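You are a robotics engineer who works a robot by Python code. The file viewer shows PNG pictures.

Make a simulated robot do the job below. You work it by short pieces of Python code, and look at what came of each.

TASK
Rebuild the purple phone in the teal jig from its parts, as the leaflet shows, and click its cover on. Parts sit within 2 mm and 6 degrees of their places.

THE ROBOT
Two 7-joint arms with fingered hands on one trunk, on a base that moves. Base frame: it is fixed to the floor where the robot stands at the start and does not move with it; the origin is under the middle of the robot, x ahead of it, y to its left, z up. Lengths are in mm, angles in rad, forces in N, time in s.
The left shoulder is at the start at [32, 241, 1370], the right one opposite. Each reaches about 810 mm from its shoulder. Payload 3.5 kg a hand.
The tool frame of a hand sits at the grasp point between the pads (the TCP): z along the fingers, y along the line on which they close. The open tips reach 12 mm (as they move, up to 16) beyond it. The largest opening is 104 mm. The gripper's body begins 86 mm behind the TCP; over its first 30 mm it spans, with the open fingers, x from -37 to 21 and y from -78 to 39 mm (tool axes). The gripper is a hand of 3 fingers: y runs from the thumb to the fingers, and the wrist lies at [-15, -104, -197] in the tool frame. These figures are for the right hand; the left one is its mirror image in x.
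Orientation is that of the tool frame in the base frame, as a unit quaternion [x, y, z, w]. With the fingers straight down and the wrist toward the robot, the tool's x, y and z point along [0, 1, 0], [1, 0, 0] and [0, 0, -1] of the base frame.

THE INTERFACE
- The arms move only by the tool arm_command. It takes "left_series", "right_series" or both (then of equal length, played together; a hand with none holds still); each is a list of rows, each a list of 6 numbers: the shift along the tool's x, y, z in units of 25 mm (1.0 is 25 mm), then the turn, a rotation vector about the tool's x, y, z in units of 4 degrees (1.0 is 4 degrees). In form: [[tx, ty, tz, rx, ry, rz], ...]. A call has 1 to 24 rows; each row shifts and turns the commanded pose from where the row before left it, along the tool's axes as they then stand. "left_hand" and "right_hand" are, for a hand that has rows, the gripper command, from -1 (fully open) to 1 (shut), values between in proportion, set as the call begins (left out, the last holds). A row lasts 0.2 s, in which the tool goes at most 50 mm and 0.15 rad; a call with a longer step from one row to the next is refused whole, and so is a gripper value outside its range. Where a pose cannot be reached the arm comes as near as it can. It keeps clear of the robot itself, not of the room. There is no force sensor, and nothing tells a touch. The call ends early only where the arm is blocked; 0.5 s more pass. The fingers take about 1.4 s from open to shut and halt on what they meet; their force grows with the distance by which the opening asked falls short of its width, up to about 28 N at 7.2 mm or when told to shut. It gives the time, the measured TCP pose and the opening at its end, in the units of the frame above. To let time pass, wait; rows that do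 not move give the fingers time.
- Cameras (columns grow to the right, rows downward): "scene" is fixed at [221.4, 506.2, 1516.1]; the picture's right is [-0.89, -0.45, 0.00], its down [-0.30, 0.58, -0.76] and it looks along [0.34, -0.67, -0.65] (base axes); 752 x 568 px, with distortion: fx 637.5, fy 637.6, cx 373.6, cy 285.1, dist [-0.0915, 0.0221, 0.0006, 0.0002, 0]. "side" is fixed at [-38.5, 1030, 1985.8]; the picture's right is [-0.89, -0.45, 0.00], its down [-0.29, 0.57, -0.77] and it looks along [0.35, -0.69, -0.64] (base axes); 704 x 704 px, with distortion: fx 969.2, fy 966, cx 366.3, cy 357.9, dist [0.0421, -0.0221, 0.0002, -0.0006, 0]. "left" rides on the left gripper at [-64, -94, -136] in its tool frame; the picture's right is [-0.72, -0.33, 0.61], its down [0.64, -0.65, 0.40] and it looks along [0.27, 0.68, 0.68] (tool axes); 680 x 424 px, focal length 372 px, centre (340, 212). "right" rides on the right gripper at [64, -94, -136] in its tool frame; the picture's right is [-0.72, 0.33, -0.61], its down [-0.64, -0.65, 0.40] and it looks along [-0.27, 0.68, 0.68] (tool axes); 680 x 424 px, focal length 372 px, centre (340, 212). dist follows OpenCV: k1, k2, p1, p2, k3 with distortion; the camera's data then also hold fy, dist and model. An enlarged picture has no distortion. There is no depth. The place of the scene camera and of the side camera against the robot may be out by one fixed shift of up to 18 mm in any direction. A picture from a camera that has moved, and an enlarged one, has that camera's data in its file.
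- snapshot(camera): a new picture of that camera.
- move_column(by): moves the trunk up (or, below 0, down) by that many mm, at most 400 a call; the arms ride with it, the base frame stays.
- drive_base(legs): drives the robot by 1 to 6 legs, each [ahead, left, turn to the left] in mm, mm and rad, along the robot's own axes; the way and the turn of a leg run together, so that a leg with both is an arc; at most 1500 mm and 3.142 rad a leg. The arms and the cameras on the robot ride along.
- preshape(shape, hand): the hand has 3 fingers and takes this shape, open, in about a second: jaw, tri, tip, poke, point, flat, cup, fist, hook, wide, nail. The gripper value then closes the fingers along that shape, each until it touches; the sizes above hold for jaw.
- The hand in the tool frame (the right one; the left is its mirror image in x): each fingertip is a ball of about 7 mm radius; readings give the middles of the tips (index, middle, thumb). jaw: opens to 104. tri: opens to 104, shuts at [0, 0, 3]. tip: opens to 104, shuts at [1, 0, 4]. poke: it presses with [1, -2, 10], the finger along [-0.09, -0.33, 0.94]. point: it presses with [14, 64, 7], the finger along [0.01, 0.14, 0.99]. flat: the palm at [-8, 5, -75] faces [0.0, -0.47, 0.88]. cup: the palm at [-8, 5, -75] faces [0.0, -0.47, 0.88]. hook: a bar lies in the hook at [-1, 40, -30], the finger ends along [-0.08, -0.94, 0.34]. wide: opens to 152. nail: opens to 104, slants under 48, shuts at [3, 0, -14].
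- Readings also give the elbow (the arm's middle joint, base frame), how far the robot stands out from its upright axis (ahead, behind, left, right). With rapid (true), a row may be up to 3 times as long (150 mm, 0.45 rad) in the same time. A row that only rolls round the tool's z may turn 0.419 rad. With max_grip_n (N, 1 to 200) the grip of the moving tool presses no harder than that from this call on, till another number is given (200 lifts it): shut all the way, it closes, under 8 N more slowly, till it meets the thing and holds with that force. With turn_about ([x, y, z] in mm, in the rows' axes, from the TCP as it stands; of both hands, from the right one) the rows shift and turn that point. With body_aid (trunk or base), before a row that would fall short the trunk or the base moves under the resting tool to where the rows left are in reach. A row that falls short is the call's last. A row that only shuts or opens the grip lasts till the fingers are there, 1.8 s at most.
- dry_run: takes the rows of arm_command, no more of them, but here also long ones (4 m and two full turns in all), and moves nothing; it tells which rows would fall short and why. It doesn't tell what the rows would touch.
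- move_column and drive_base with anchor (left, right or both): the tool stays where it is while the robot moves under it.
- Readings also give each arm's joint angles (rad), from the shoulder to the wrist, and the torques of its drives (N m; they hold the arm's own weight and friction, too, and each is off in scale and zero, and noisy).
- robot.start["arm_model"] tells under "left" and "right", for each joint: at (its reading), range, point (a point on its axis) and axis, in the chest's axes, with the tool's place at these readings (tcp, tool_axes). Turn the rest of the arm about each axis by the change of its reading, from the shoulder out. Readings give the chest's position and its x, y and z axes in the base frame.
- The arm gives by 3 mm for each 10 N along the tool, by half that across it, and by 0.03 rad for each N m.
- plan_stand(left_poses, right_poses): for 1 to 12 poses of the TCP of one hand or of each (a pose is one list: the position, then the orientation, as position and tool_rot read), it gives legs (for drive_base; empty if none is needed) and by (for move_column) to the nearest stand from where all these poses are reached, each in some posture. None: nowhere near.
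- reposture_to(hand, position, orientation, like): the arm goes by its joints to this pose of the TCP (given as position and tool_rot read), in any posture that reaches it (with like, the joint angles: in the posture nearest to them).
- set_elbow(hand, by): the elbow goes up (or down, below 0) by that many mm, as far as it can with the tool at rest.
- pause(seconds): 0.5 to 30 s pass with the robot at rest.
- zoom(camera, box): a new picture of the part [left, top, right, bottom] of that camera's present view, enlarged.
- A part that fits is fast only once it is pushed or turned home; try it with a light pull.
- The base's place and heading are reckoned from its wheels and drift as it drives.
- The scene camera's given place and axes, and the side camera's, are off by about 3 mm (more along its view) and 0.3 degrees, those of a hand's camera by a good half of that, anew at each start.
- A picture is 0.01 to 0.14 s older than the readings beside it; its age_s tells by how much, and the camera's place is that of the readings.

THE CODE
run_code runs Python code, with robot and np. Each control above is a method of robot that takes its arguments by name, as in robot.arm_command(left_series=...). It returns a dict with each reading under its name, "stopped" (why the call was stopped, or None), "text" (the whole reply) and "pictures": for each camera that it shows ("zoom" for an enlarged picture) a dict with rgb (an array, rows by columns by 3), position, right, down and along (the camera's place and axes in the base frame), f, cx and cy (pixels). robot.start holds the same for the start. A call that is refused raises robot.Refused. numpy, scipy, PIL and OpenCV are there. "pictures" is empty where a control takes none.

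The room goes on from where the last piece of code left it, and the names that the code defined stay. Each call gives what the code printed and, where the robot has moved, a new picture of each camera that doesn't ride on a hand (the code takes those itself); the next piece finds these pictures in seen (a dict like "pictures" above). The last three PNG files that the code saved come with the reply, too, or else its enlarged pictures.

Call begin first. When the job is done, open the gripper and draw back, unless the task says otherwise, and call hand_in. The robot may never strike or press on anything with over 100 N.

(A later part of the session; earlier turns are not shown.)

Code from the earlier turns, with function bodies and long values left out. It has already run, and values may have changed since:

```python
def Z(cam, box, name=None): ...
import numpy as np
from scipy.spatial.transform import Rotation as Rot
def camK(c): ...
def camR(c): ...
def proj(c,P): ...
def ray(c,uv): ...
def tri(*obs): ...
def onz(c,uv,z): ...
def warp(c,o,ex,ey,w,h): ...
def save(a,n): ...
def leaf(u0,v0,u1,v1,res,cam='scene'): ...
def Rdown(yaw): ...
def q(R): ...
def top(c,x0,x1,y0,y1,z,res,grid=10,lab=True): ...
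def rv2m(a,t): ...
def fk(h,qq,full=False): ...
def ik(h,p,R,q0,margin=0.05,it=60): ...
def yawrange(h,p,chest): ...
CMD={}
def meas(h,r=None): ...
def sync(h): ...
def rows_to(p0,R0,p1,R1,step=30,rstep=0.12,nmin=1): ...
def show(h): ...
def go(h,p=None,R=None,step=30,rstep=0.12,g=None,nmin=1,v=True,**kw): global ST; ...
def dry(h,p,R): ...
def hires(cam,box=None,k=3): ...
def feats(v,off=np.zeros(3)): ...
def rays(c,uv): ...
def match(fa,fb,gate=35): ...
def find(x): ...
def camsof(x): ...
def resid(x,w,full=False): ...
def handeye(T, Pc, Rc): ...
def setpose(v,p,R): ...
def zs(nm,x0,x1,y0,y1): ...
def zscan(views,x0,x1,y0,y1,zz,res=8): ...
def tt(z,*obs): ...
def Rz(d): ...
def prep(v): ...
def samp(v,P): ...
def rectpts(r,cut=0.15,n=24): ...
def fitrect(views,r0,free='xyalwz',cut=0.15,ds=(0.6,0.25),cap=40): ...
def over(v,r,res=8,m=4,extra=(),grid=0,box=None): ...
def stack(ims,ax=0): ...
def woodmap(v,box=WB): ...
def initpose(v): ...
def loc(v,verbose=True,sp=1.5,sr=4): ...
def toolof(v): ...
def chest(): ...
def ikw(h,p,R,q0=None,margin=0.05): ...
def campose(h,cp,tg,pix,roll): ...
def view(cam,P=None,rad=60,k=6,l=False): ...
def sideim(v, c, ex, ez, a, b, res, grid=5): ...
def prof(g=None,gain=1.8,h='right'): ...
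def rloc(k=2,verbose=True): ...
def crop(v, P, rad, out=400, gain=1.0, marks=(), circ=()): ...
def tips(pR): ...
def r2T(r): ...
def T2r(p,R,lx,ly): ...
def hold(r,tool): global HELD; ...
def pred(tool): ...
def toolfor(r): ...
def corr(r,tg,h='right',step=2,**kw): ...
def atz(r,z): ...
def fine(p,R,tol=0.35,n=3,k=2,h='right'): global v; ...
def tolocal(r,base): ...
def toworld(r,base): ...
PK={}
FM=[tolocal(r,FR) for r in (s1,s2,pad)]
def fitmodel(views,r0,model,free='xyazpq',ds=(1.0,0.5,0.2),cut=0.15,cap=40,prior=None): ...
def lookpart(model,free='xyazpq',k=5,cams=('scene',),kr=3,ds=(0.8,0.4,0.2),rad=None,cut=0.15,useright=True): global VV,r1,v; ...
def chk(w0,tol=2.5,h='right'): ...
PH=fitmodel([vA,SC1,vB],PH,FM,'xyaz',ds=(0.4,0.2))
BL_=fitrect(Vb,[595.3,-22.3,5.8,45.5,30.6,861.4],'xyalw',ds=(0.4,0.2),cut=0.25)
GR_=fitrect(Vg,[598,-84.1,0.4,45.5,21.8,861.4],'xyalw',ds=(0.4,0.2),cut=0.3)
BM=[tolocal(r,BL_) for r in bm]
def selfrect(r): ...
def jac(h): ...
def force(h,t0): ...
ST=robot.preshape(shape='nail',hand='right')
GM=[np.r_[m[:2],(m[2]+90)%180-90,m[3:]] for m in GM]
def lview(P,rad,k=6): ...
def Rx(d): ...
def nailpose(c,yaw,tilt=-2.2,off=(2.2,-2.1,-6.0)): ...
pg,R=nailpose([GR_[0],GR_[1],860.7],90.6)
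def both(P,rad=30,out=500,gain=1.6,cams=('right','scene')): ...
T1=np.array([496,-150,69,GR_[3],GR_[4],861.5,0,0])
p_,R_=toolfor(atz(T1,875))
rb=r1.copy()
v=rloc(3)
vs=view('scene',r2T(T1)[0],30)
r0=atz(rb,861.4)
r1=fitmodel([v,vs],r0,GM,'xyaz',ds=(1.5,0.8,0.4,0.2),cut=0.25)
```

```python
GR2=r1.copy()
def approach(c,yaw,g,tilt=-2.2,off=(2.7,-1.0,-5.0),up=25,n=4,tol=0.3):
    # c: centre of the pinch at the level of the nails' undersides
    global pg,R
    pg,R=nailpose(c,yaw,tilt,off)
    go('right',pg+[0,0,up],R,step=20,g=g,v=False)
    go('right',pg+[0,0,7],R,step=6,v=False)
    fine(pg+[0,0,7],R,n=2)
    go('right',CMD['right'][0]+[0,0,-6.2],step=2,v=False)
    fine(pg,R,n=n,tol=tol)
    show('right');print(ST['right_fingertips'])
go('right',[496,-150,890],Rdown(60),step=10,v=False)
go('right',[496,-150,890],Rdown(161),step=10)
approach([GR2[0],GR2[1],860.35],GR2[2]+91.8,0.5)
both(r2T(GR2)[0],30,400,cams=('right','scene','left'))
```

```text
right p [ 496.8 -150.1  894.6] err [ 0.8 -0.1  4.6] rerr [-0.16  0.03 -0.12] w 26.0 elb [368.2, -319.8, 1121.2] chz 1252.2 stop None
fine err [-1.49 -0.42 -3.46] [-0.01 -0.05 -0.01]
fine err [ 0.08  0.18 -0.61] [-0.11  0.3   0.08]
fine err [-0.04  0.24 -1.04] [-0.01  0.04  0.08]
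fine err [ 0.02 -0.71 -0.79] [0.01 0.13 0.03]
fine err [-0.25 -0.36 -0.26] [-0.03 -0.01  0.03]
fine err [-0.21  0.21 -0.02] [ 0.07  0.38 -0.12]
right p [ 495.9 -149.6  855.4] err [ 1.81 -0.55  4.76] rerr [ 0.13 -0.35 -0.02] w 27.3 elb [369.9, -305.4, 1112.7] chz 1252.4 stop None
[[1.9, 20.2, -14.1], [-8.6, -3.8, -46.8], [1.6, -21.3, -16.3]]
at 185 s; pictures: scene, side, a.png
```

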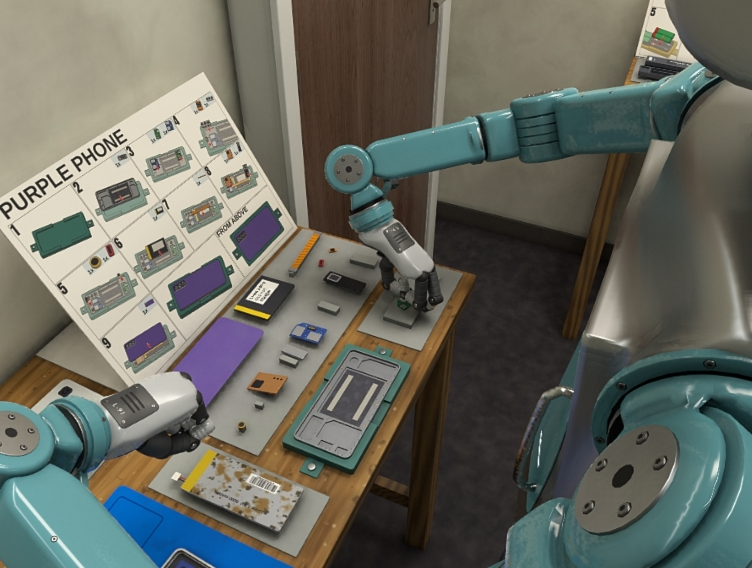

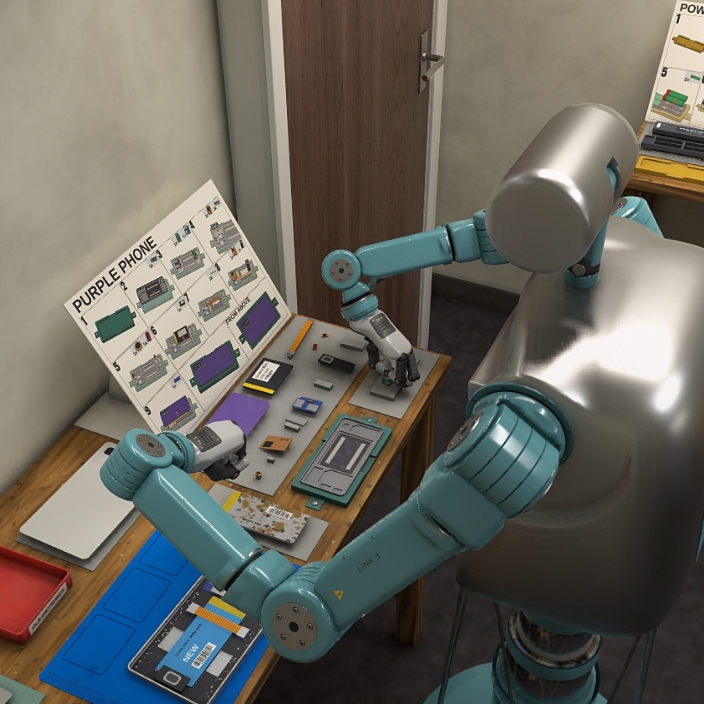

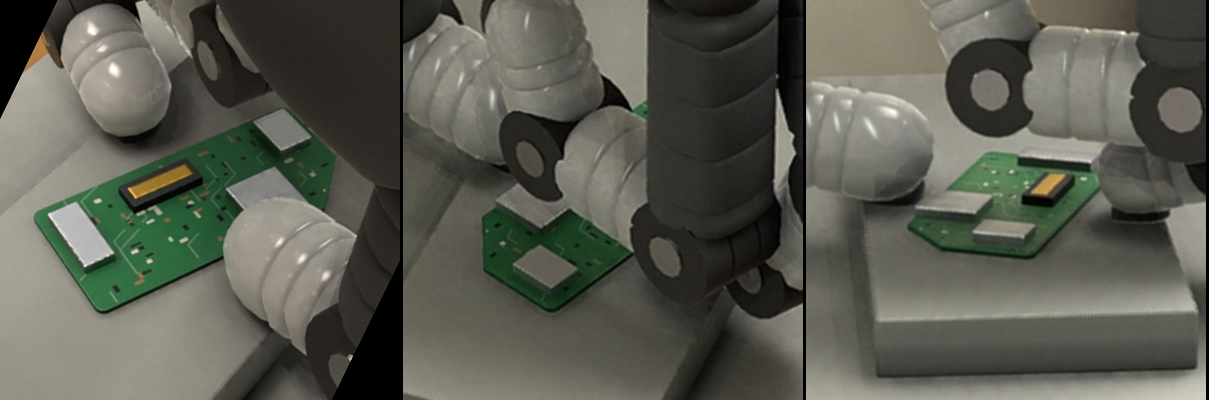

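```python
def resync(): CMD['right']=toolof(v)
hold(GR2,toolof(v))
go('right',g=1,nmin=2,max_grip_n=5);print(ST['right_fingertips']);W0=ST['right_grip_width']
go('right',CMD['right'][0]+[0,0,8],step=2);chk(16.3)
r1=lookpart(GM,k=6,cut=0.25,cams=('scene','left'),ds=(1.2,0.8,0.4,0.2));hold(r1,toolof(v));resync()
save(stack([over(w_,r1,7,5,[toworld(m,r1) for m in GM]) for w_ in VV],1),'a.png')
```

```text
held at [ 2.56 -0.73 -6.01]
right p [ 495.  -150.3  854.4] err [ 0.91 -1.25  3.76] rerr [ 0.15 -0.19 -0.18] w 18.2 elb [367.1, -307.2, 1110.0] chz 1252.4 stop None
[[2.7, 15.8, -14.0], [-9.1, -4.5, -48.3], [2.1, -18.2, -14.6]]
right p [ 494.7 -149.5  861.8] err [ 0.61 -0.45  3.16] rerr [ 0.25 -0.12 -0.28] w 16.5 elb [369.0, -309.7, 1114.2] chz 1252.4 stop None
loc right 6570 corr 0.83 [ 1.61  1.1   1.34 -2.43 -1.36  0.34]
true tool [ 496.46 -148.74  862.81] vs cmd [2.37 0.31 4.17] rot [ 0.11 -0.2  -0.26]
pred [ 496.54 -151.49   69.46   45.62   21.88  868.78    0.14    0.28]
fit  [ 495.97 -150.6    69.73   45.62   21.88  867.17    3.99    0.66]
held at [ 1.91  0.03 -4.36]
at 187 s; pictures: scene, side, a.png
```

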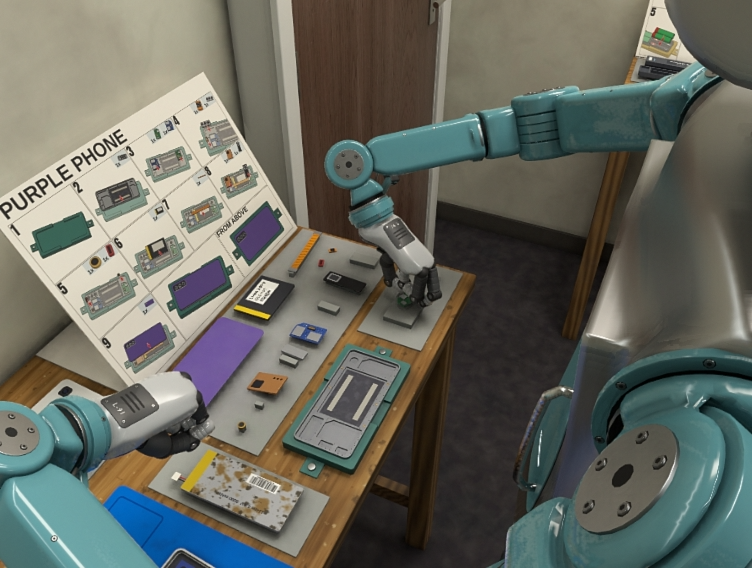

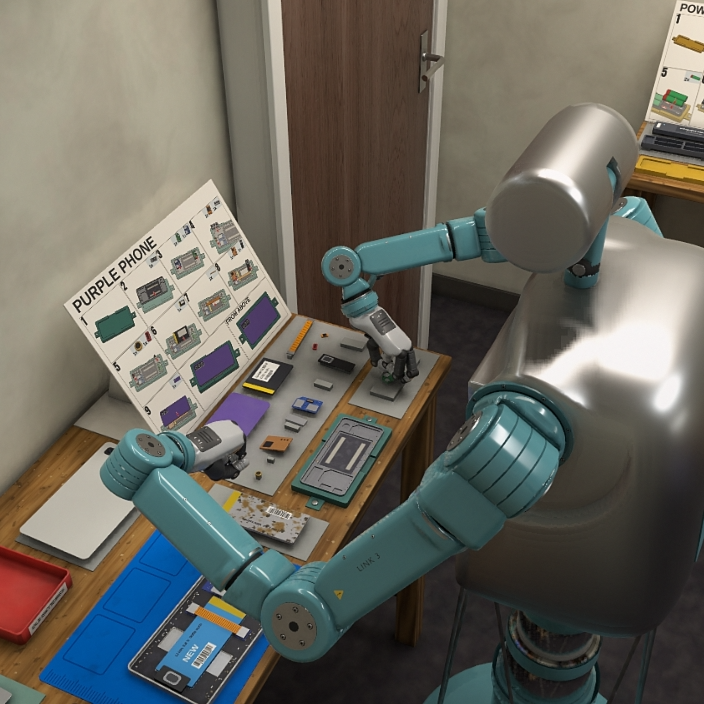

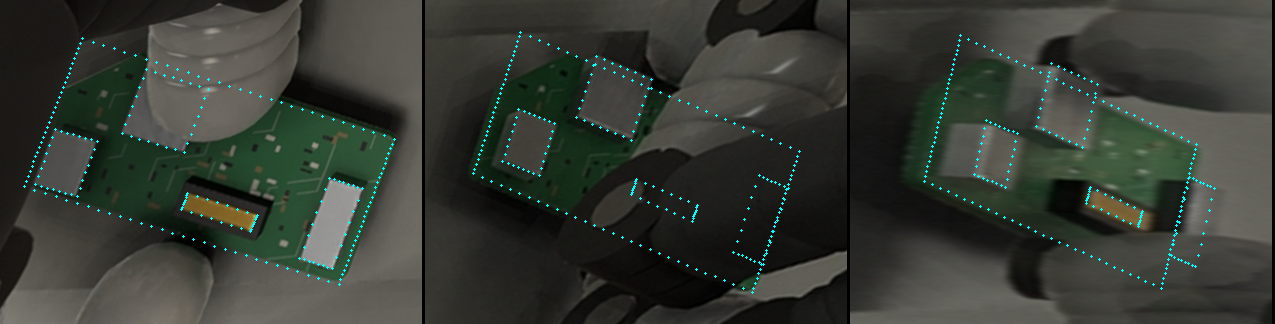

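```python
def target(name,part,z):
    r=toworld(PK[name],PH);r[3:5]=part[3:5];r[5]=z;return r
TGg=target('green',GR_,859.5);print(TGg)
go('right',CMD['right'][0]+[0,0,10],step=3);chk(16.5)
p_,R_=toolfor(atz(TGg,877))
go('right',None,R_,rstep=0.08,v=False);chk(16.5)
go('right',p_,R_,step=12,v=False);chk(16.5)
go('right',*toolfor(atz(TGg,870)),step=3);chk(16.5)
r1=lookpart(GM,k=6,cut=0.25,cams=('scene','left'),ds=(1.2,0.8,0.4,0.2));hold(r1,toolof(v))
save(stack([over(w_,r1,7,8,[toworld(m,r1) for m in GM]) for w_ in VV],1),'a.png')
```

```text
[478.56  -7.13   2.77  45.62  21.88 859.5    0.     0.  ]
right p [ 496.1 -149.5  872.1] err [-0.36 -0.76 -0.71] rerr [-0.02  0.1  -0.02] w 16.5 elb [370.4, -312.6, 1117.9] chz 1252.4 stop None
right p [477.3  -8.9 864.7] err [-2.89 -1.87 -0.83] rerr [0.02 0.08 0.35] w 16.5 elb [335.4, -324.0, 1085.4] chz 1251.9 stop None
loc right 25000 corr 0.96 [ 1.1   1.59  0.15 -1.73 -0.06 -0.14]
true tool [478.42  -7.56 864.68] vs cmd [-1.77 -0.53 -0.85] rot [-0.08  0.07  0.34]
pred [476.79  -7.67   3.11  45.62  21.88 869.15  -0.08   0.07]
fit  [476.51  -8.35   3.57  45.62  21.88 869.79  -0.09  -2.86]
held at [ 2.28 -0.62 -4.98]
at 196 s; pictures: scene, side, a.png
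```

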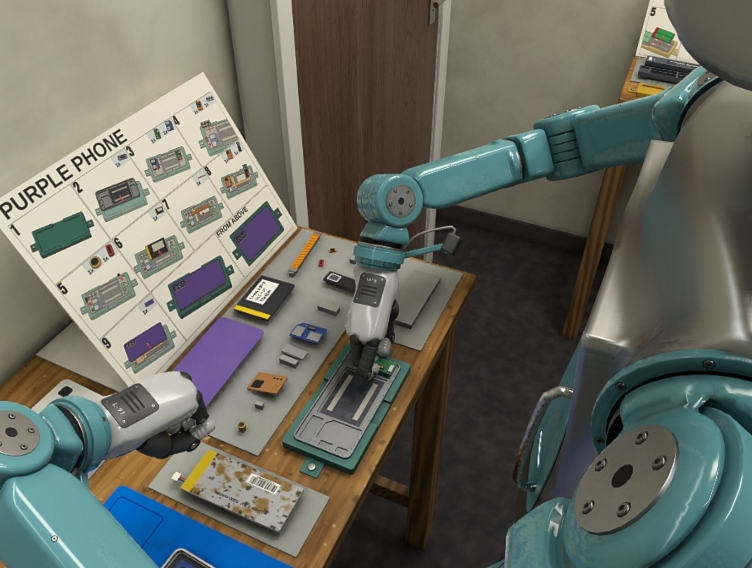

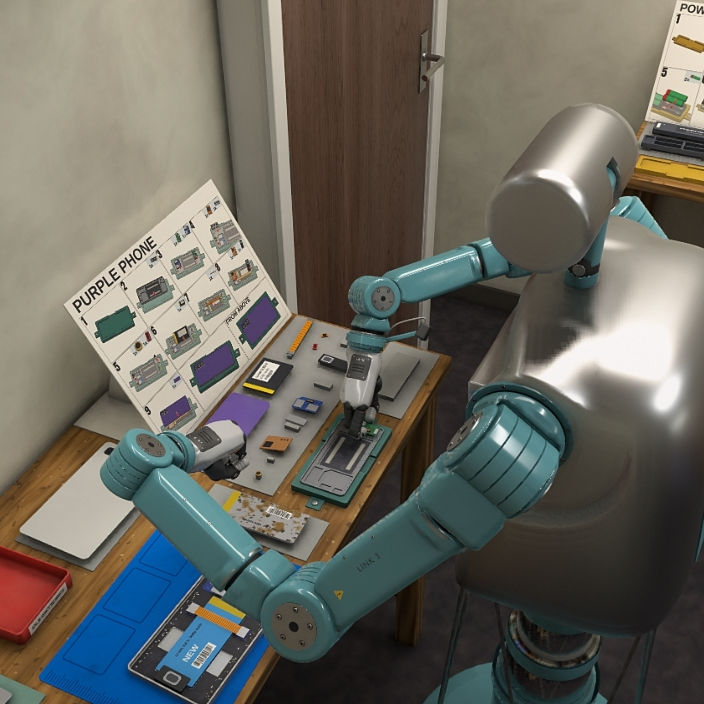

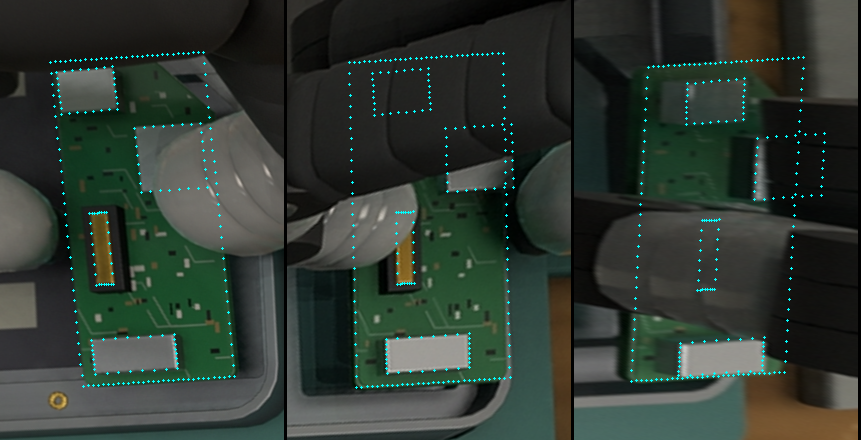

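```python
def rerr(r,tg):
    p,R=r2T(r);pt,Rt=r2T(tg);return pt-p,np.degrees(Rot.from_matrix(Rt@R.T).as_rotvec())
def servo(tg,n=5,tol=0.2,ztol=0.4,atol=0.4,gain=1.0):
    # uses the held transform and the localised hand camera only
    global v,r1
    for i in range(n):
        v=rloc(2,False);r1=pred(toolof(v));e,a=rerr(r1,tg);print('servo',e,a)
        if (np.abs(e[:2]).max()<tol and abs(e[2])<ztol and abs(a[2])<atol and np.abs(a[:2]).max()<1) or i==n-1:break
        p,R_=r2T(r1);pc,Rc=CMD['right'];dR=Rot.from_rotvec(a*gain,degrees=True).as_matrix()
        go('right',p+e*gain+dR@(pc-p),dR@Rc,step=2,v=False)
servo(atz(TGg,867.5),3);chk(16.5)
r1=lookpart(GM,k=6,cut=0.25,cams=('scene','left'),ds=(0.6,0.3,0.15));hold(r1,toolof(v))
servo(atz(TGg,865.8),5);chk(16.5)
r1=lookpart(GM,k=6,cut=0.25,cams=('scene','left'),ds=(0.6,0.3,0.15));print(TGg)
both(r2T(r1)[0],30,400,cams=('right','scene','left'))
```

```text
servo [ 1.95  1.28 -2.33] [ 0.13  2.76 -0.79]
servo [-0.27 -0.31  0.63] [0.24 0.39 0.25]
servo [0.39 0.15 0.15] [ 0.   -0.56 -0.23]
loc right 25000 corr 0.96 [ 0.98  0.15 -0.6   0.83 -0.66  1.74]
true tool [479.7   -6.46 862.11] vs cmd [-1.95 -0.39 -1.53] rot [-0.32  0.33  0.32]
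pred [478.09  -7.24   3.    45.62  21.88 867.33  -0.     0.55]
fit  [478.02  -7.3    3.    45.62  21.88 867.43   0.05   0.43]
held at [ 2.36 -0.68 -5.07]
servo [ 0.48  0.19 -1.68] [-0.05 -0.39 -0.23]
servo [-0.66  0.17  0.13] [-0.17 -0.24  0.01]
servo [ 0.69 -0.63 -0.94] [0.06 0.49 0.02]
servo [ 0.49 -0.16 -0.19] [-0.19 -0.21  0.04]
servo [-0.52  0.12 -0.16] [ 0.23  0.13 -0.  ]
loc right 25000 corr 0.95 [ 1.71  0.37  0.48 -0.4   1.87 -0.33]
true tool [480.78  -6.4  860.56] vs cmd [-1.88  0.13 -0.41] rot [-0.26  0.25  0.26]
pred [479.06  -7.22   2.78  45.62  21.88 865.86  -0.24  -0.  ]
fit  [479.1   -7.23   2.67  45.62  21.88 865.88  -0.07  -0.24]
[478.56  -7.13   2.77  45.62  21.88 859.5    0.     0.  ]
at 200 s; pictures: scene, side, a.png
```

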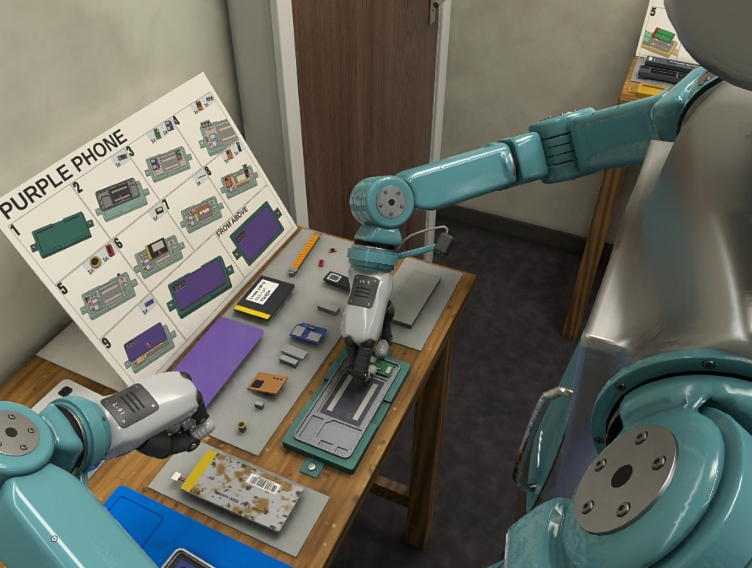

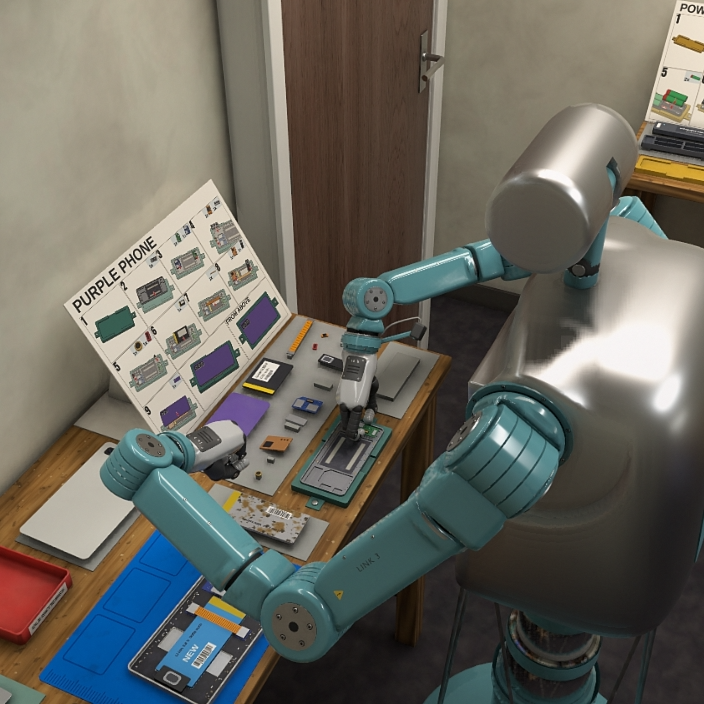

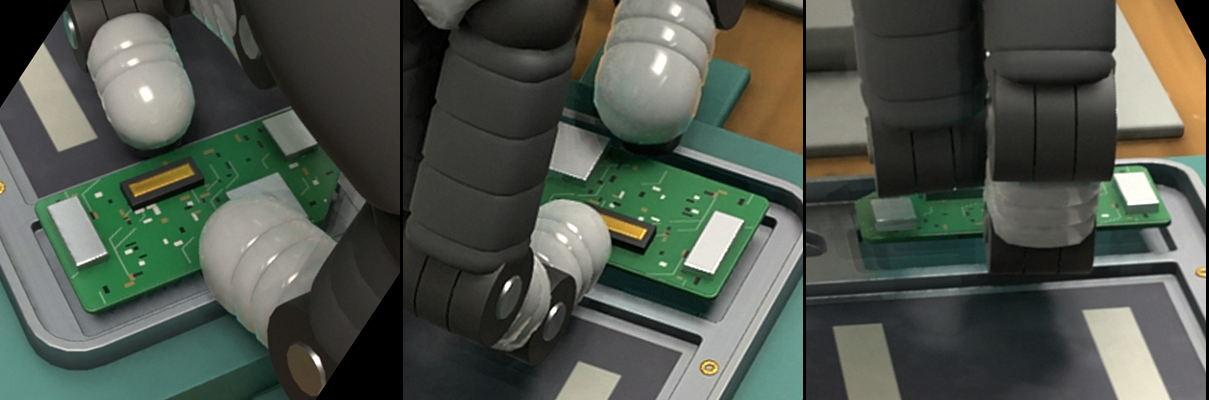

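```python
hold(r1,toolof(v))
def servo(tg,n=6,tol=0.2,ztol=0.4,atol=0.4,gain=0.55):
    global v,r1
    for i in range(n):
        v=rloc(2,False);r1=pred(toolof(v));e,a=rerr(r1,tg);print('servo',e,a)
        if (np.abs(e[:2]).max()<tol and abs(e[2])<ztol and abs(a[2])<atol and np.abs(a[:2]).max()<1.2) or i==n-1:break
        e=np.sign(e)*np.maximum(np.abs(e)*gain,np.abs(e)-0.4);a=np.sign(a)*np.maximum(np.abs(a)-0.4,0)+np.array([0,0,a[2]*0.3*(abs(a[2])<1)])
        p,R_=r2T(r1);pc,Rc=CMD['right'];dR=Rot.from_rotvec(a,degrees=True).as_matrix()
        go('right',p+e+dR@(pc-p),dR@Rc,step=2,v=False)
tg=atz(TGg,865.6);tg[0]-=0.25;tg[2]-=0.5
servo(tg,7);chk(16.5)
rb=r1.copy()
go('right',g=0.5,nmin=3)
go('right',CMD['right'][0]+[0,0,15],step=5)
def seat(model,tg,cams=('scene',),free='xyazpq',cut=0.25,res=8,ds=(1.2,0.8,0.4,0.2),rad=None):
    global v,VV,r1
    v=rloc(3,False);P=r2T(tg)[0];rad=rad or max(tg[3],tg[4])/2+8
    VV=[v]+[lview(P,rad) if c=='left' else view(c,P,rad) for c in cams]
    r1=fitmodel(VV,tg,model,free,ds=ds,cut=cut);print('seat',r1,'\n  tg',tg)
    save(stack([over(w_,r1,res,6,[toworld(m,r1) for m in model]) for w_ in VV],1),'b.png')
    both(P,rad,400,cams=('right',)+tuple(cams))
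seat(GM,TGg,('scene','left'))
```

```text
held at [ 2.33 -0.69 -5.09]
servo [-0.82  0.13 -0.37] [ 0.06  0.35 -0.4 ]
servo [-0.56  0.19 -0.28] [ 0.07  0.33 -0.39]
servo [-0.74  0.15  0.34] [0.06 0.27 0.03]
servo [ 0.49 -0.04 -0.  ] [0.13 0.23 0.11]
servo [ 0.59 -0.01  0.01] [0.13 0.17 0.11]
servo [ 0.59 -0.03  0.03] [0.12 0.16 0.11]
servo [0.23 0.61 0.07] [0.1  0.16 0.09]
right p [479.5  -7.6 859.7] err [-2.92 -1.27 -1.12] rerr [-0.26  0.25  0.06] w 25.4 elb [338.3, -318.0, 1082.5] chz 1251.9 stop None
right p [478.4  -7.6 873.3] err [-4.02 -1.27 -2.52] rerr [-0.26  0.25  0.06] w 25.4 elb [340.1, -320.9, 1086.0] chz 1251.9 stop None
seat [478.59  -7.56   2.97  45.62  21.88 859.73  -0.54   0.04] 
  tg [478.56  -7.13   2.77  45.62  21.88 859.5    0.     0.  ]
at 205 s; pictures: scene, side, b.png, a.png
```

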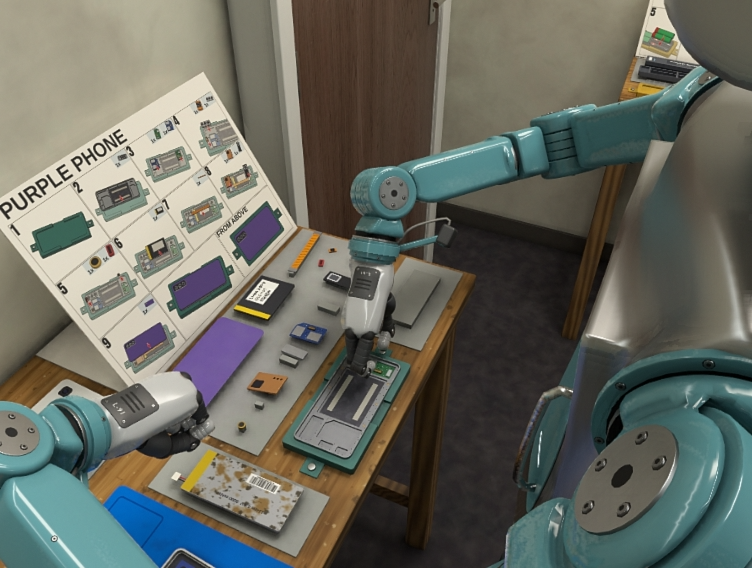

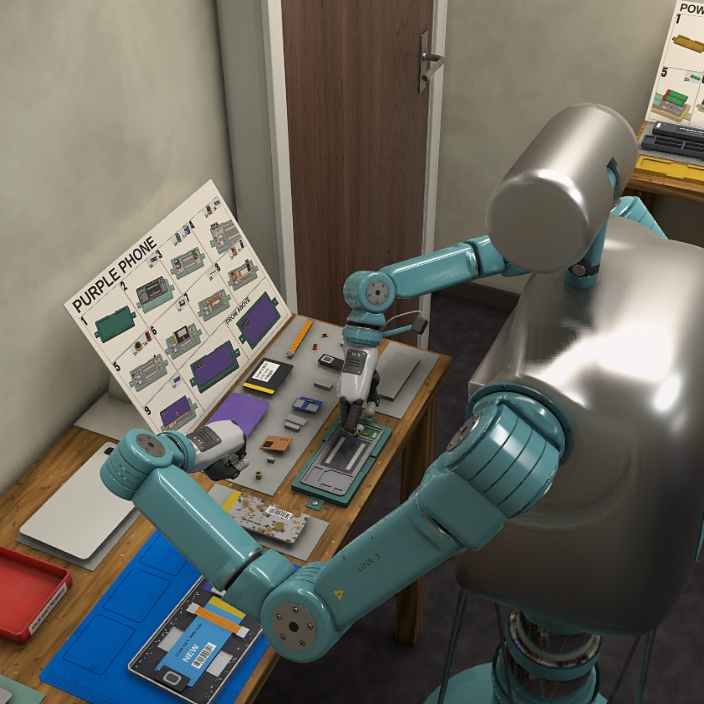

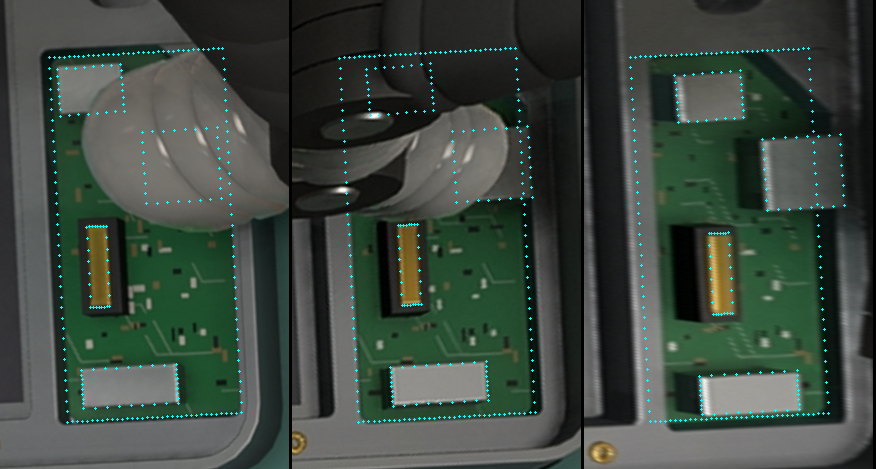

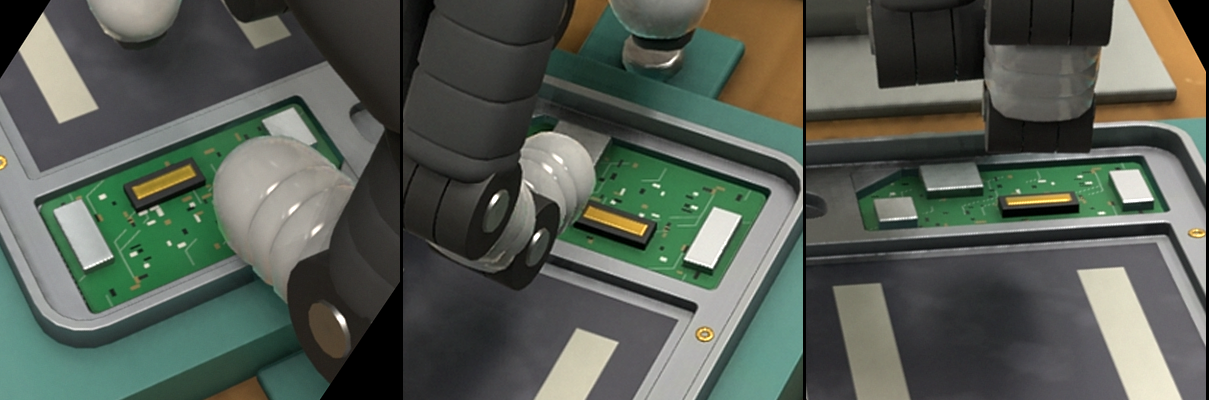

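```python
GRs=r1.copy();resync()
go('right',CMD['right'][0]+[0,0,12],step=10,v=False)
approach([BL_[0],BL_[1],860.2],BL_[2]+91.5,0.3,up=30)
hold(BL_,toolof(v))
both(r2T(BL_)[0],30,400,cams=('right','scene'))
go('right',g=1,nmin=2,max_grip_n=5);print(ST['right_fingertips']);W0=ST['right_grip_width']
chk(25.4)
go('right',CMD['right'][0]+[0,0,7],step=2);chk(25.4)
r1=lookpart(BM,k=6,cut=0.25,ds=(1.2,0.8,0.4,0.2));hold(r1,toolof(v));resync()
save(stack([over(w_,r1,7,5,[toworld(m,r1) for m in BM]) for w_ in VV],1),'b.png')
```

```text
fine err [ 0.22 -1.09 -1.39] [-0.3   0.29 -0.41]
fine err [0.01 0.1  0.23] [-0.15 -0.31  0.14]
fine err [-0.34  0.04 -0.79] [-0.07 -0.22  0.08]
fine err [-0.27  0.   -0.38] [ 0.25 -0.1   0.07]
fine err [-0.41  0.16 -0.44] [ 0.37 -0.1   0.09]
fine err [ 0.08 -0.84  0.46] [-0.27  0.24  0.1 ]
right p [597.5 -20.3 854.7] err [0.62 1.24 1.66] rerr [ 0.09 -0.09  0.01] w 35.9 elb [381.3, -262.8, 1088.7] chz 1251.8 stop None
[[2.0, 24.9, -14.6], [-7.6, -4.7, -48.4], [0.9, -25.7, -14.7]]
held at [ 2.69 -1.76 -6.71]
right p [597.  -20.2 854.8] err [0.12 1.34 1.76] rerr [ 0.09 -0.09  0.01] w 24.9 elb [382.9, -264.0, 1091.7] chz 1251.8 stop None
[[2.4, 18.8, -13.8], [-7.8, -4.1, -53.8], [1.4, -20.5, -15.2]]
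right p [597.6 -19.1 860.5] err [0.72 2.44 0.46] rerr [ 0.09 -0.09  0.01] w 24.5 elb [379.7, -265.2, 1093.5] chz 1251.8 stop None
loc right 23766 corr 0.91 [-0.81 -0.86  1.7  -1.41 -0.07  0.8 ]
true tool [596.72 -20.1  862.05] vs cmd [-0.16  1.45  2.01] rot [ 0.01 -0.1   0.06]
pred [594.27 -22.47   5.86  45.72  30.97 868.67  -0.01   0.  ]
fit  [594.03 -21.28   5.14  45.72  30.97 867.69  -0.63  -0.69]
held at [ 2.79 -0.6  -5.69]
at 213 s; pictures: scene, side, a.png, b.png
```

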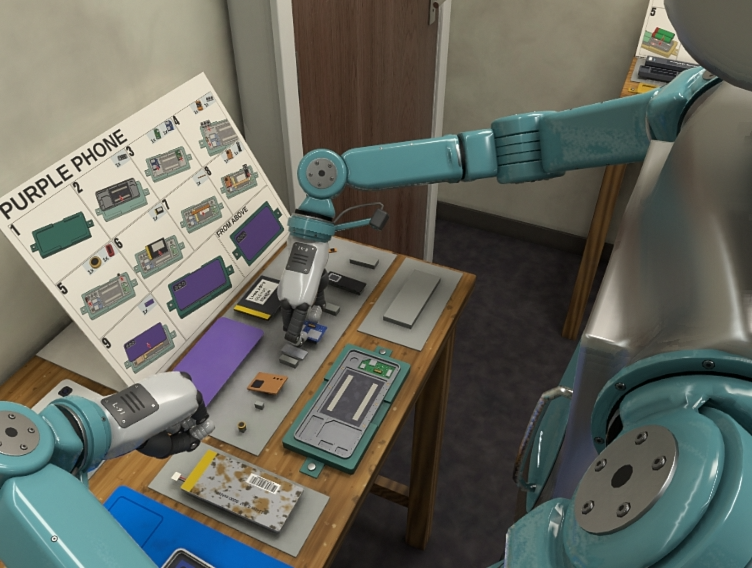

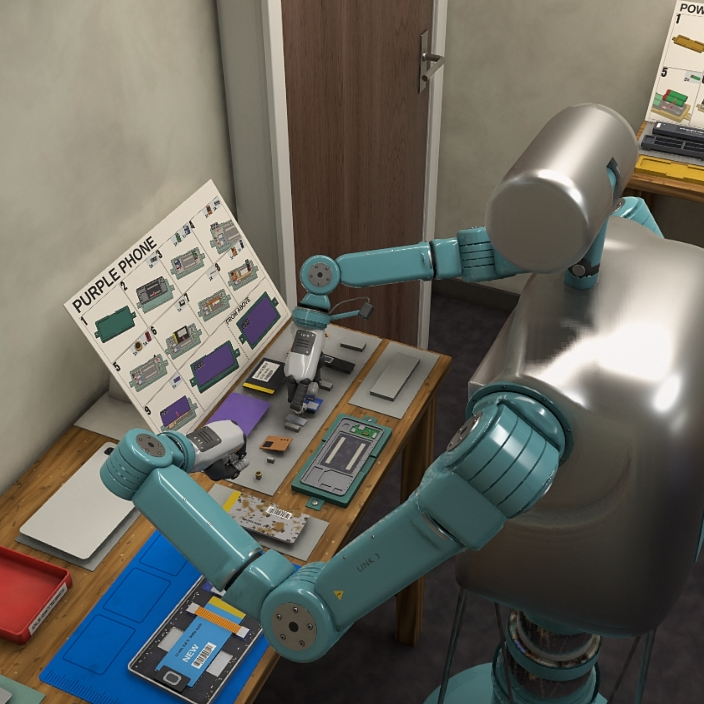

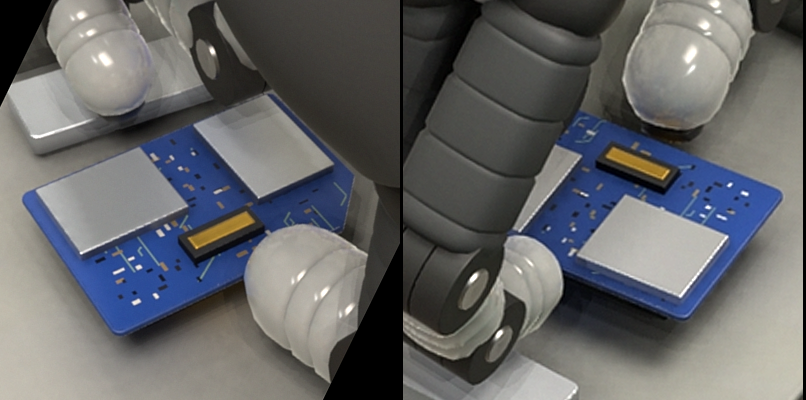

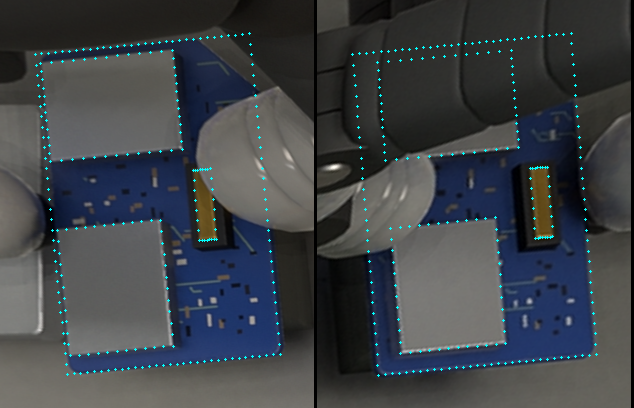

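```python
TGb=target('blue',BL_,859.6);print(TGb)
go('right',CMD['right'][0]+[0,0,9],step=3,v=False);chk(24.5)
go('right',*toolfor(atz(TGb,877)),step=12,v=False);chk(24.5)
go('right',*toolfor(atz(TGb,869)),step=3);chk(24.5)
r1=lookpart(BM,k=6,cut=0.25,cams=('scene','left'),ds=(1.0,0.5,0.25,0.15));hold(r1,toolof(v))
servo(atz(TGb,864.5),3);chk(24.5)
r1=lookpart(BM,k=6,cut=0.25,cams=('scene','left'),ds=(0.5,0.25,0.15));hold(r1,toolof(v))
servo(atz(TGb,862.5),6,ztol=0.6);chk(24.5)
both(r2T(r1)[0],30,400,cams=('right','scene','left'))
```

```text
[470.38 108.97   2.77  45.72  30.97 859.6    0.     0.  ]
right p [472.5 108.3 862.1] err [-0.54 -1.81 -1.24] rerr [ 0.44 -0.23  0.27] w 24.5 elb [365.3, -252.6, 1059.1] chz 1252.8 stop None
loc right 20958 corr 0.93 [ 1.99  0.93  0.02 -1.07  3.68 -0.31]
true tool [474.05 109.08 861.8 ] vs cmd [ 1.   -1.03 -1.54] rot [ 0.38 -0.02  0.25]
pred [471.38 107.89   3.02  45.72  30.97 867.45   0.38  -0.02]
fit  [471.29 107.66   2.81  45.72  30.97 867.69   0.06  -0.24]
held at [ 2.9  -0.81 -5.94]
servo [-0.94  1.31 -3.22] [-0.08  0.32 -0.04]
servo [ 0.01  0.17 -1.06] [-0.08  0.46 -0.08]
servo [0.04 0.24 0.05] [-0.08  0.4  -0.06]
loc right 20144 corr 0.93 [ 2.01  0.04  1.71 -0.98  2.93  0.33]
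true tool [473.1  110.23 858.44] vs cmd [ 0.6  -0.88 -1.42] rot [ 0.38 -0.13  0.33]
pred [470.34 108.8    2.84  45.72  30.97 864.33   0.06  -0.28]
fit  [470.35 108.69   2.86  45.72  30.97 864.46  -0.03  -0.15]
held at [ 2.9  -0.91 -6.08]
servo [ 0.02  0.36 -2.07] [ 0.02  0.24 -0.08]
servo [ 0.05  0.34 -0.88] [ 0.04  0.18 -0.09]
servo [-0.03  0.33 -0.35] [ 0.04  0.17 -0.08]
servo [ 0.02  0.33 -0.19] [ 0.05  0.13 -0.08]
servo [ 0.32 -0.44 -0.15] [ 0.01  0.35 -0.09]
servo [ 0.41 -0.39 -0.1 ] [ 0.07  0.29 -0.07]
at 222 s; pictures: scene, side, a.png
```

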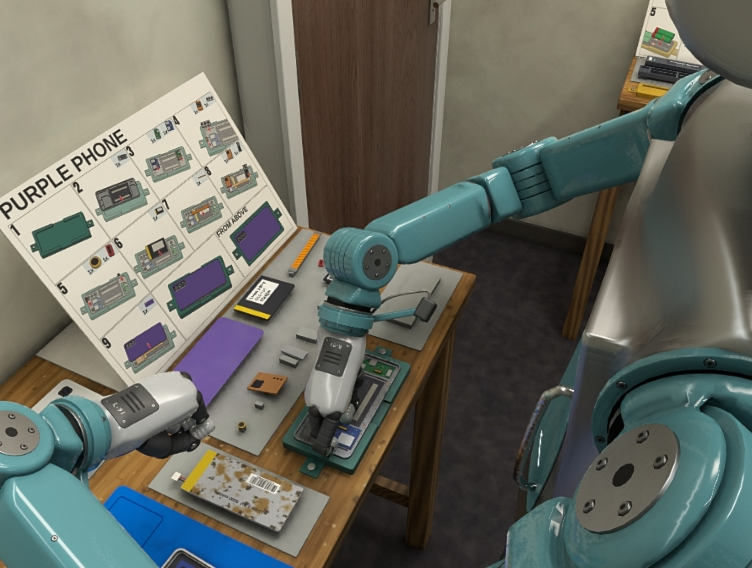

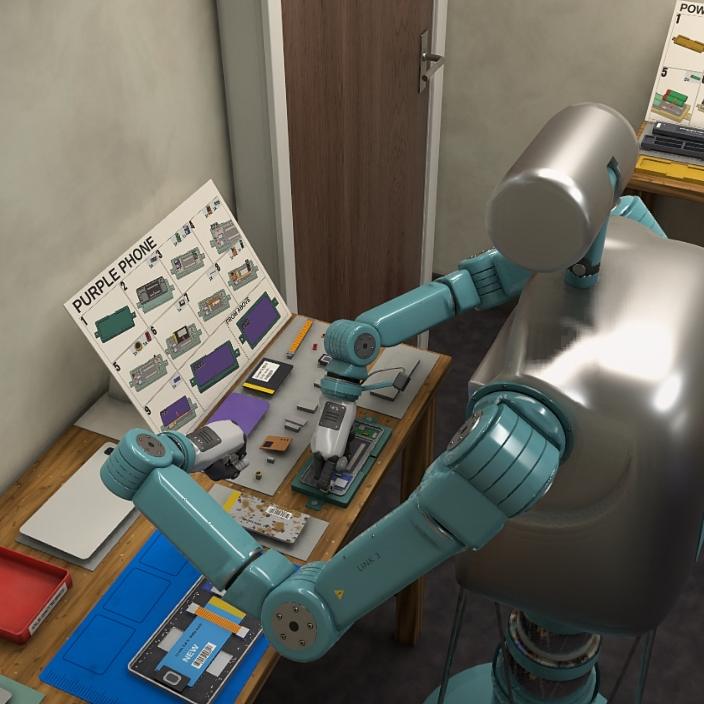

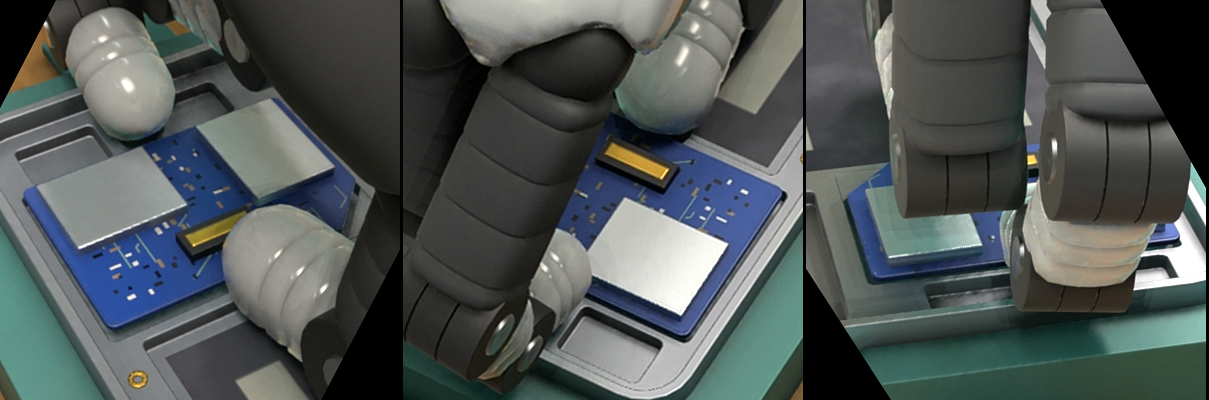

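```python
servo(atz(TGb,862.5),6,tol=0.3,ztol=0.6);chk(24.5)
go('right',g=0.4,nmin=3)
go('right',CMD['right'][0]+[0,0,15],step=4)
seat(BM,TGb,('scene','left'),res=7)
```

```text
servo [ 0.4  -0.37 -0.1 ] [ 0.07  0.27 -0.07]
servo [ 0.53 -0.35 -0.25] [ 0.11  0.26 -0.09]
servo [ 0.58 -0.42 -0.41] [ 0.09  0.25 -0.1 ]
servo [ 0.25  0.14 -0.02] [0.09 0.15 0.39]
right p [472.9 109.1 855.7] err [-0.66 -1.88 -1.2 ] rerr [ 0.55 -0.17  0.06] w 31.7 elb [363.8, -251.6, 1060.3] chz 1252.9 stop None
right p [473.  110.1 870.1] err [-0.56 -0.88 -1.8 ] rerr [ 0.43 -0.17  0.06] w 32.2 elb [367.5, -251.2, 1065.6] chz 1252.8 stop None
seat [470.07 109.41   3.05  45.72  30.97 859.75   0.35  -0.22] 
  tg [470.38 108.97   2.77  45.72  30.97 859.6    0.     0.  ]
at 225 s; pictures: scene, side, b.png, a.png
```

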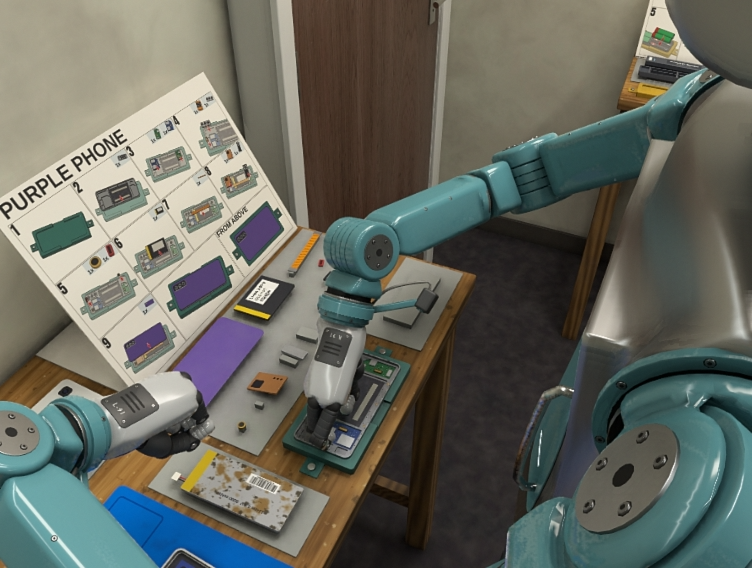

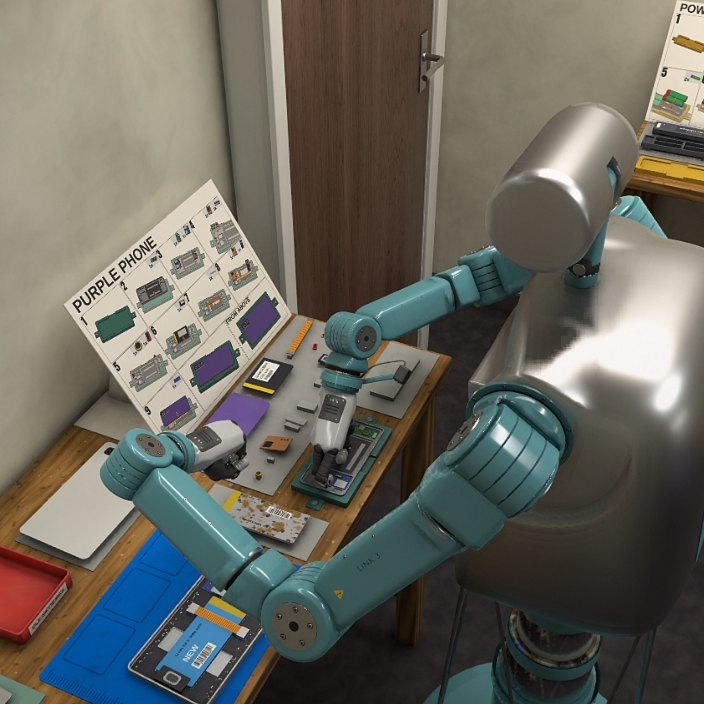

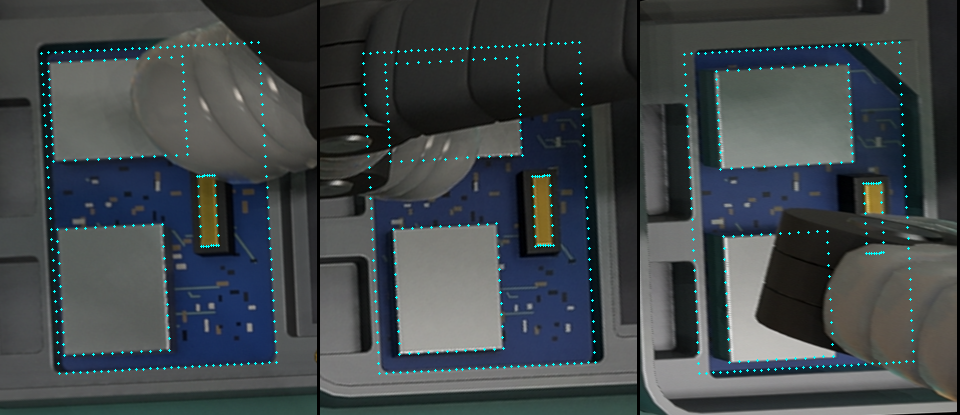

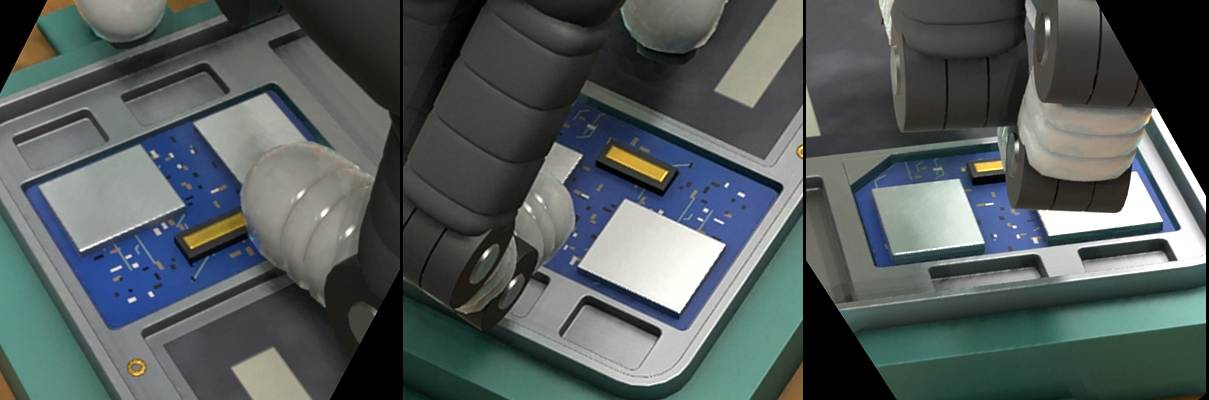

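```python
BLs=r1.copy();resync()
go('right',CMD['right'][0]+[0,0,35],Rdown(40),step=10,v=False)
ST=robot.preshape(shape='poke',hand='right')
def press(x,y,zs,depth=5,yaw=40,hover=8,pic=False,wait=0.5,off=(2,2.5,13.3)):
    global ST,v
    R=Rdown(yaw);p=np.array([x,y,zs])-R@np.array(off)
    pc=CMD['right'][0]
    go('right',[p[0],p[1],max(pc[2],p[2]+hover+4)],R,step=20,v=False)
    go('right',p+[0,0,hover],step=6,v=False)
    v=rloc(2,False);resync()
    go('right',p+[0,0,2.5],R,step=3,v=False);t0=np.array(ST['right_joint torques'])
    go('right',p-[0,0,depth],step=1.5,v=False);ST=robot.pause(seconds=wait)
    v=rloc(2,False);print('press at',x,y,'tool-contact',toolof(v)[0]-p,'F',force('right',t0),ST['right_fingertips'][0])
    if pic: both(np.array([x,y,zs]),25,400,cams=('right','scene','left'))
    go('right',p+[0,0,hover+6],step=4,v=False)
press(BLs[0]+1,BLs[1],859.9,5)
press(GRs[0],GRs[1]-1,859.9,5)
go('right',[540,-30,905],Rdown(90),step=20,v=False)
seat(BM,TGb,('scene','left'),res=7);BLs=r1.copy()
seat(GM,TGg,('scene','left'),res=7);GRs=r1.copy();resync()
PH2=fitmodel([v,view('scene',r2T(PH)[0],60,6)],PH,FM,'xyaz',ds=(0.4,0.2));print(PH,PH2)
save(top(v,435,535,-35,150,860,5,0),'b.png');save(np.zeros((4,4,3),np.uint8),'a.png')
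```

```text
press at 471.0692482439099 109.40994737737802 tool-contact [1.48 1.44 0.82] F [1.87 2.95 9.28] [2.5, 0.5, 3.1]
press at 478.59314348346135 -8.561785945621573 tool-contact [ 0.05  1.82 -0.35] F [ 0.34  0.79 10.05] [2.8, -3.0, 1.9]
seat [469.86 109.25   2.91  45.72  30.97 859.74   0.38   0.04] 
  tg [470.38 108.97   2.77  45.72  30.97 859.6    0.     0.  ]
seat [478.67  -7.18   2.73  45.62  21.88 859.7   -0.08   0.09] 
  tg [478.56  -7.13   2.77  45.62  21.88 859.5    0.     0.  ]
[483.44  58.61   2.76  76.67 163.65 864.39   0.     0.  ] [483.32  58.63   2.68  76.67 163.65 864.34   0.     0.  ]
at 243 s; pictures: scene, side, b.png
```

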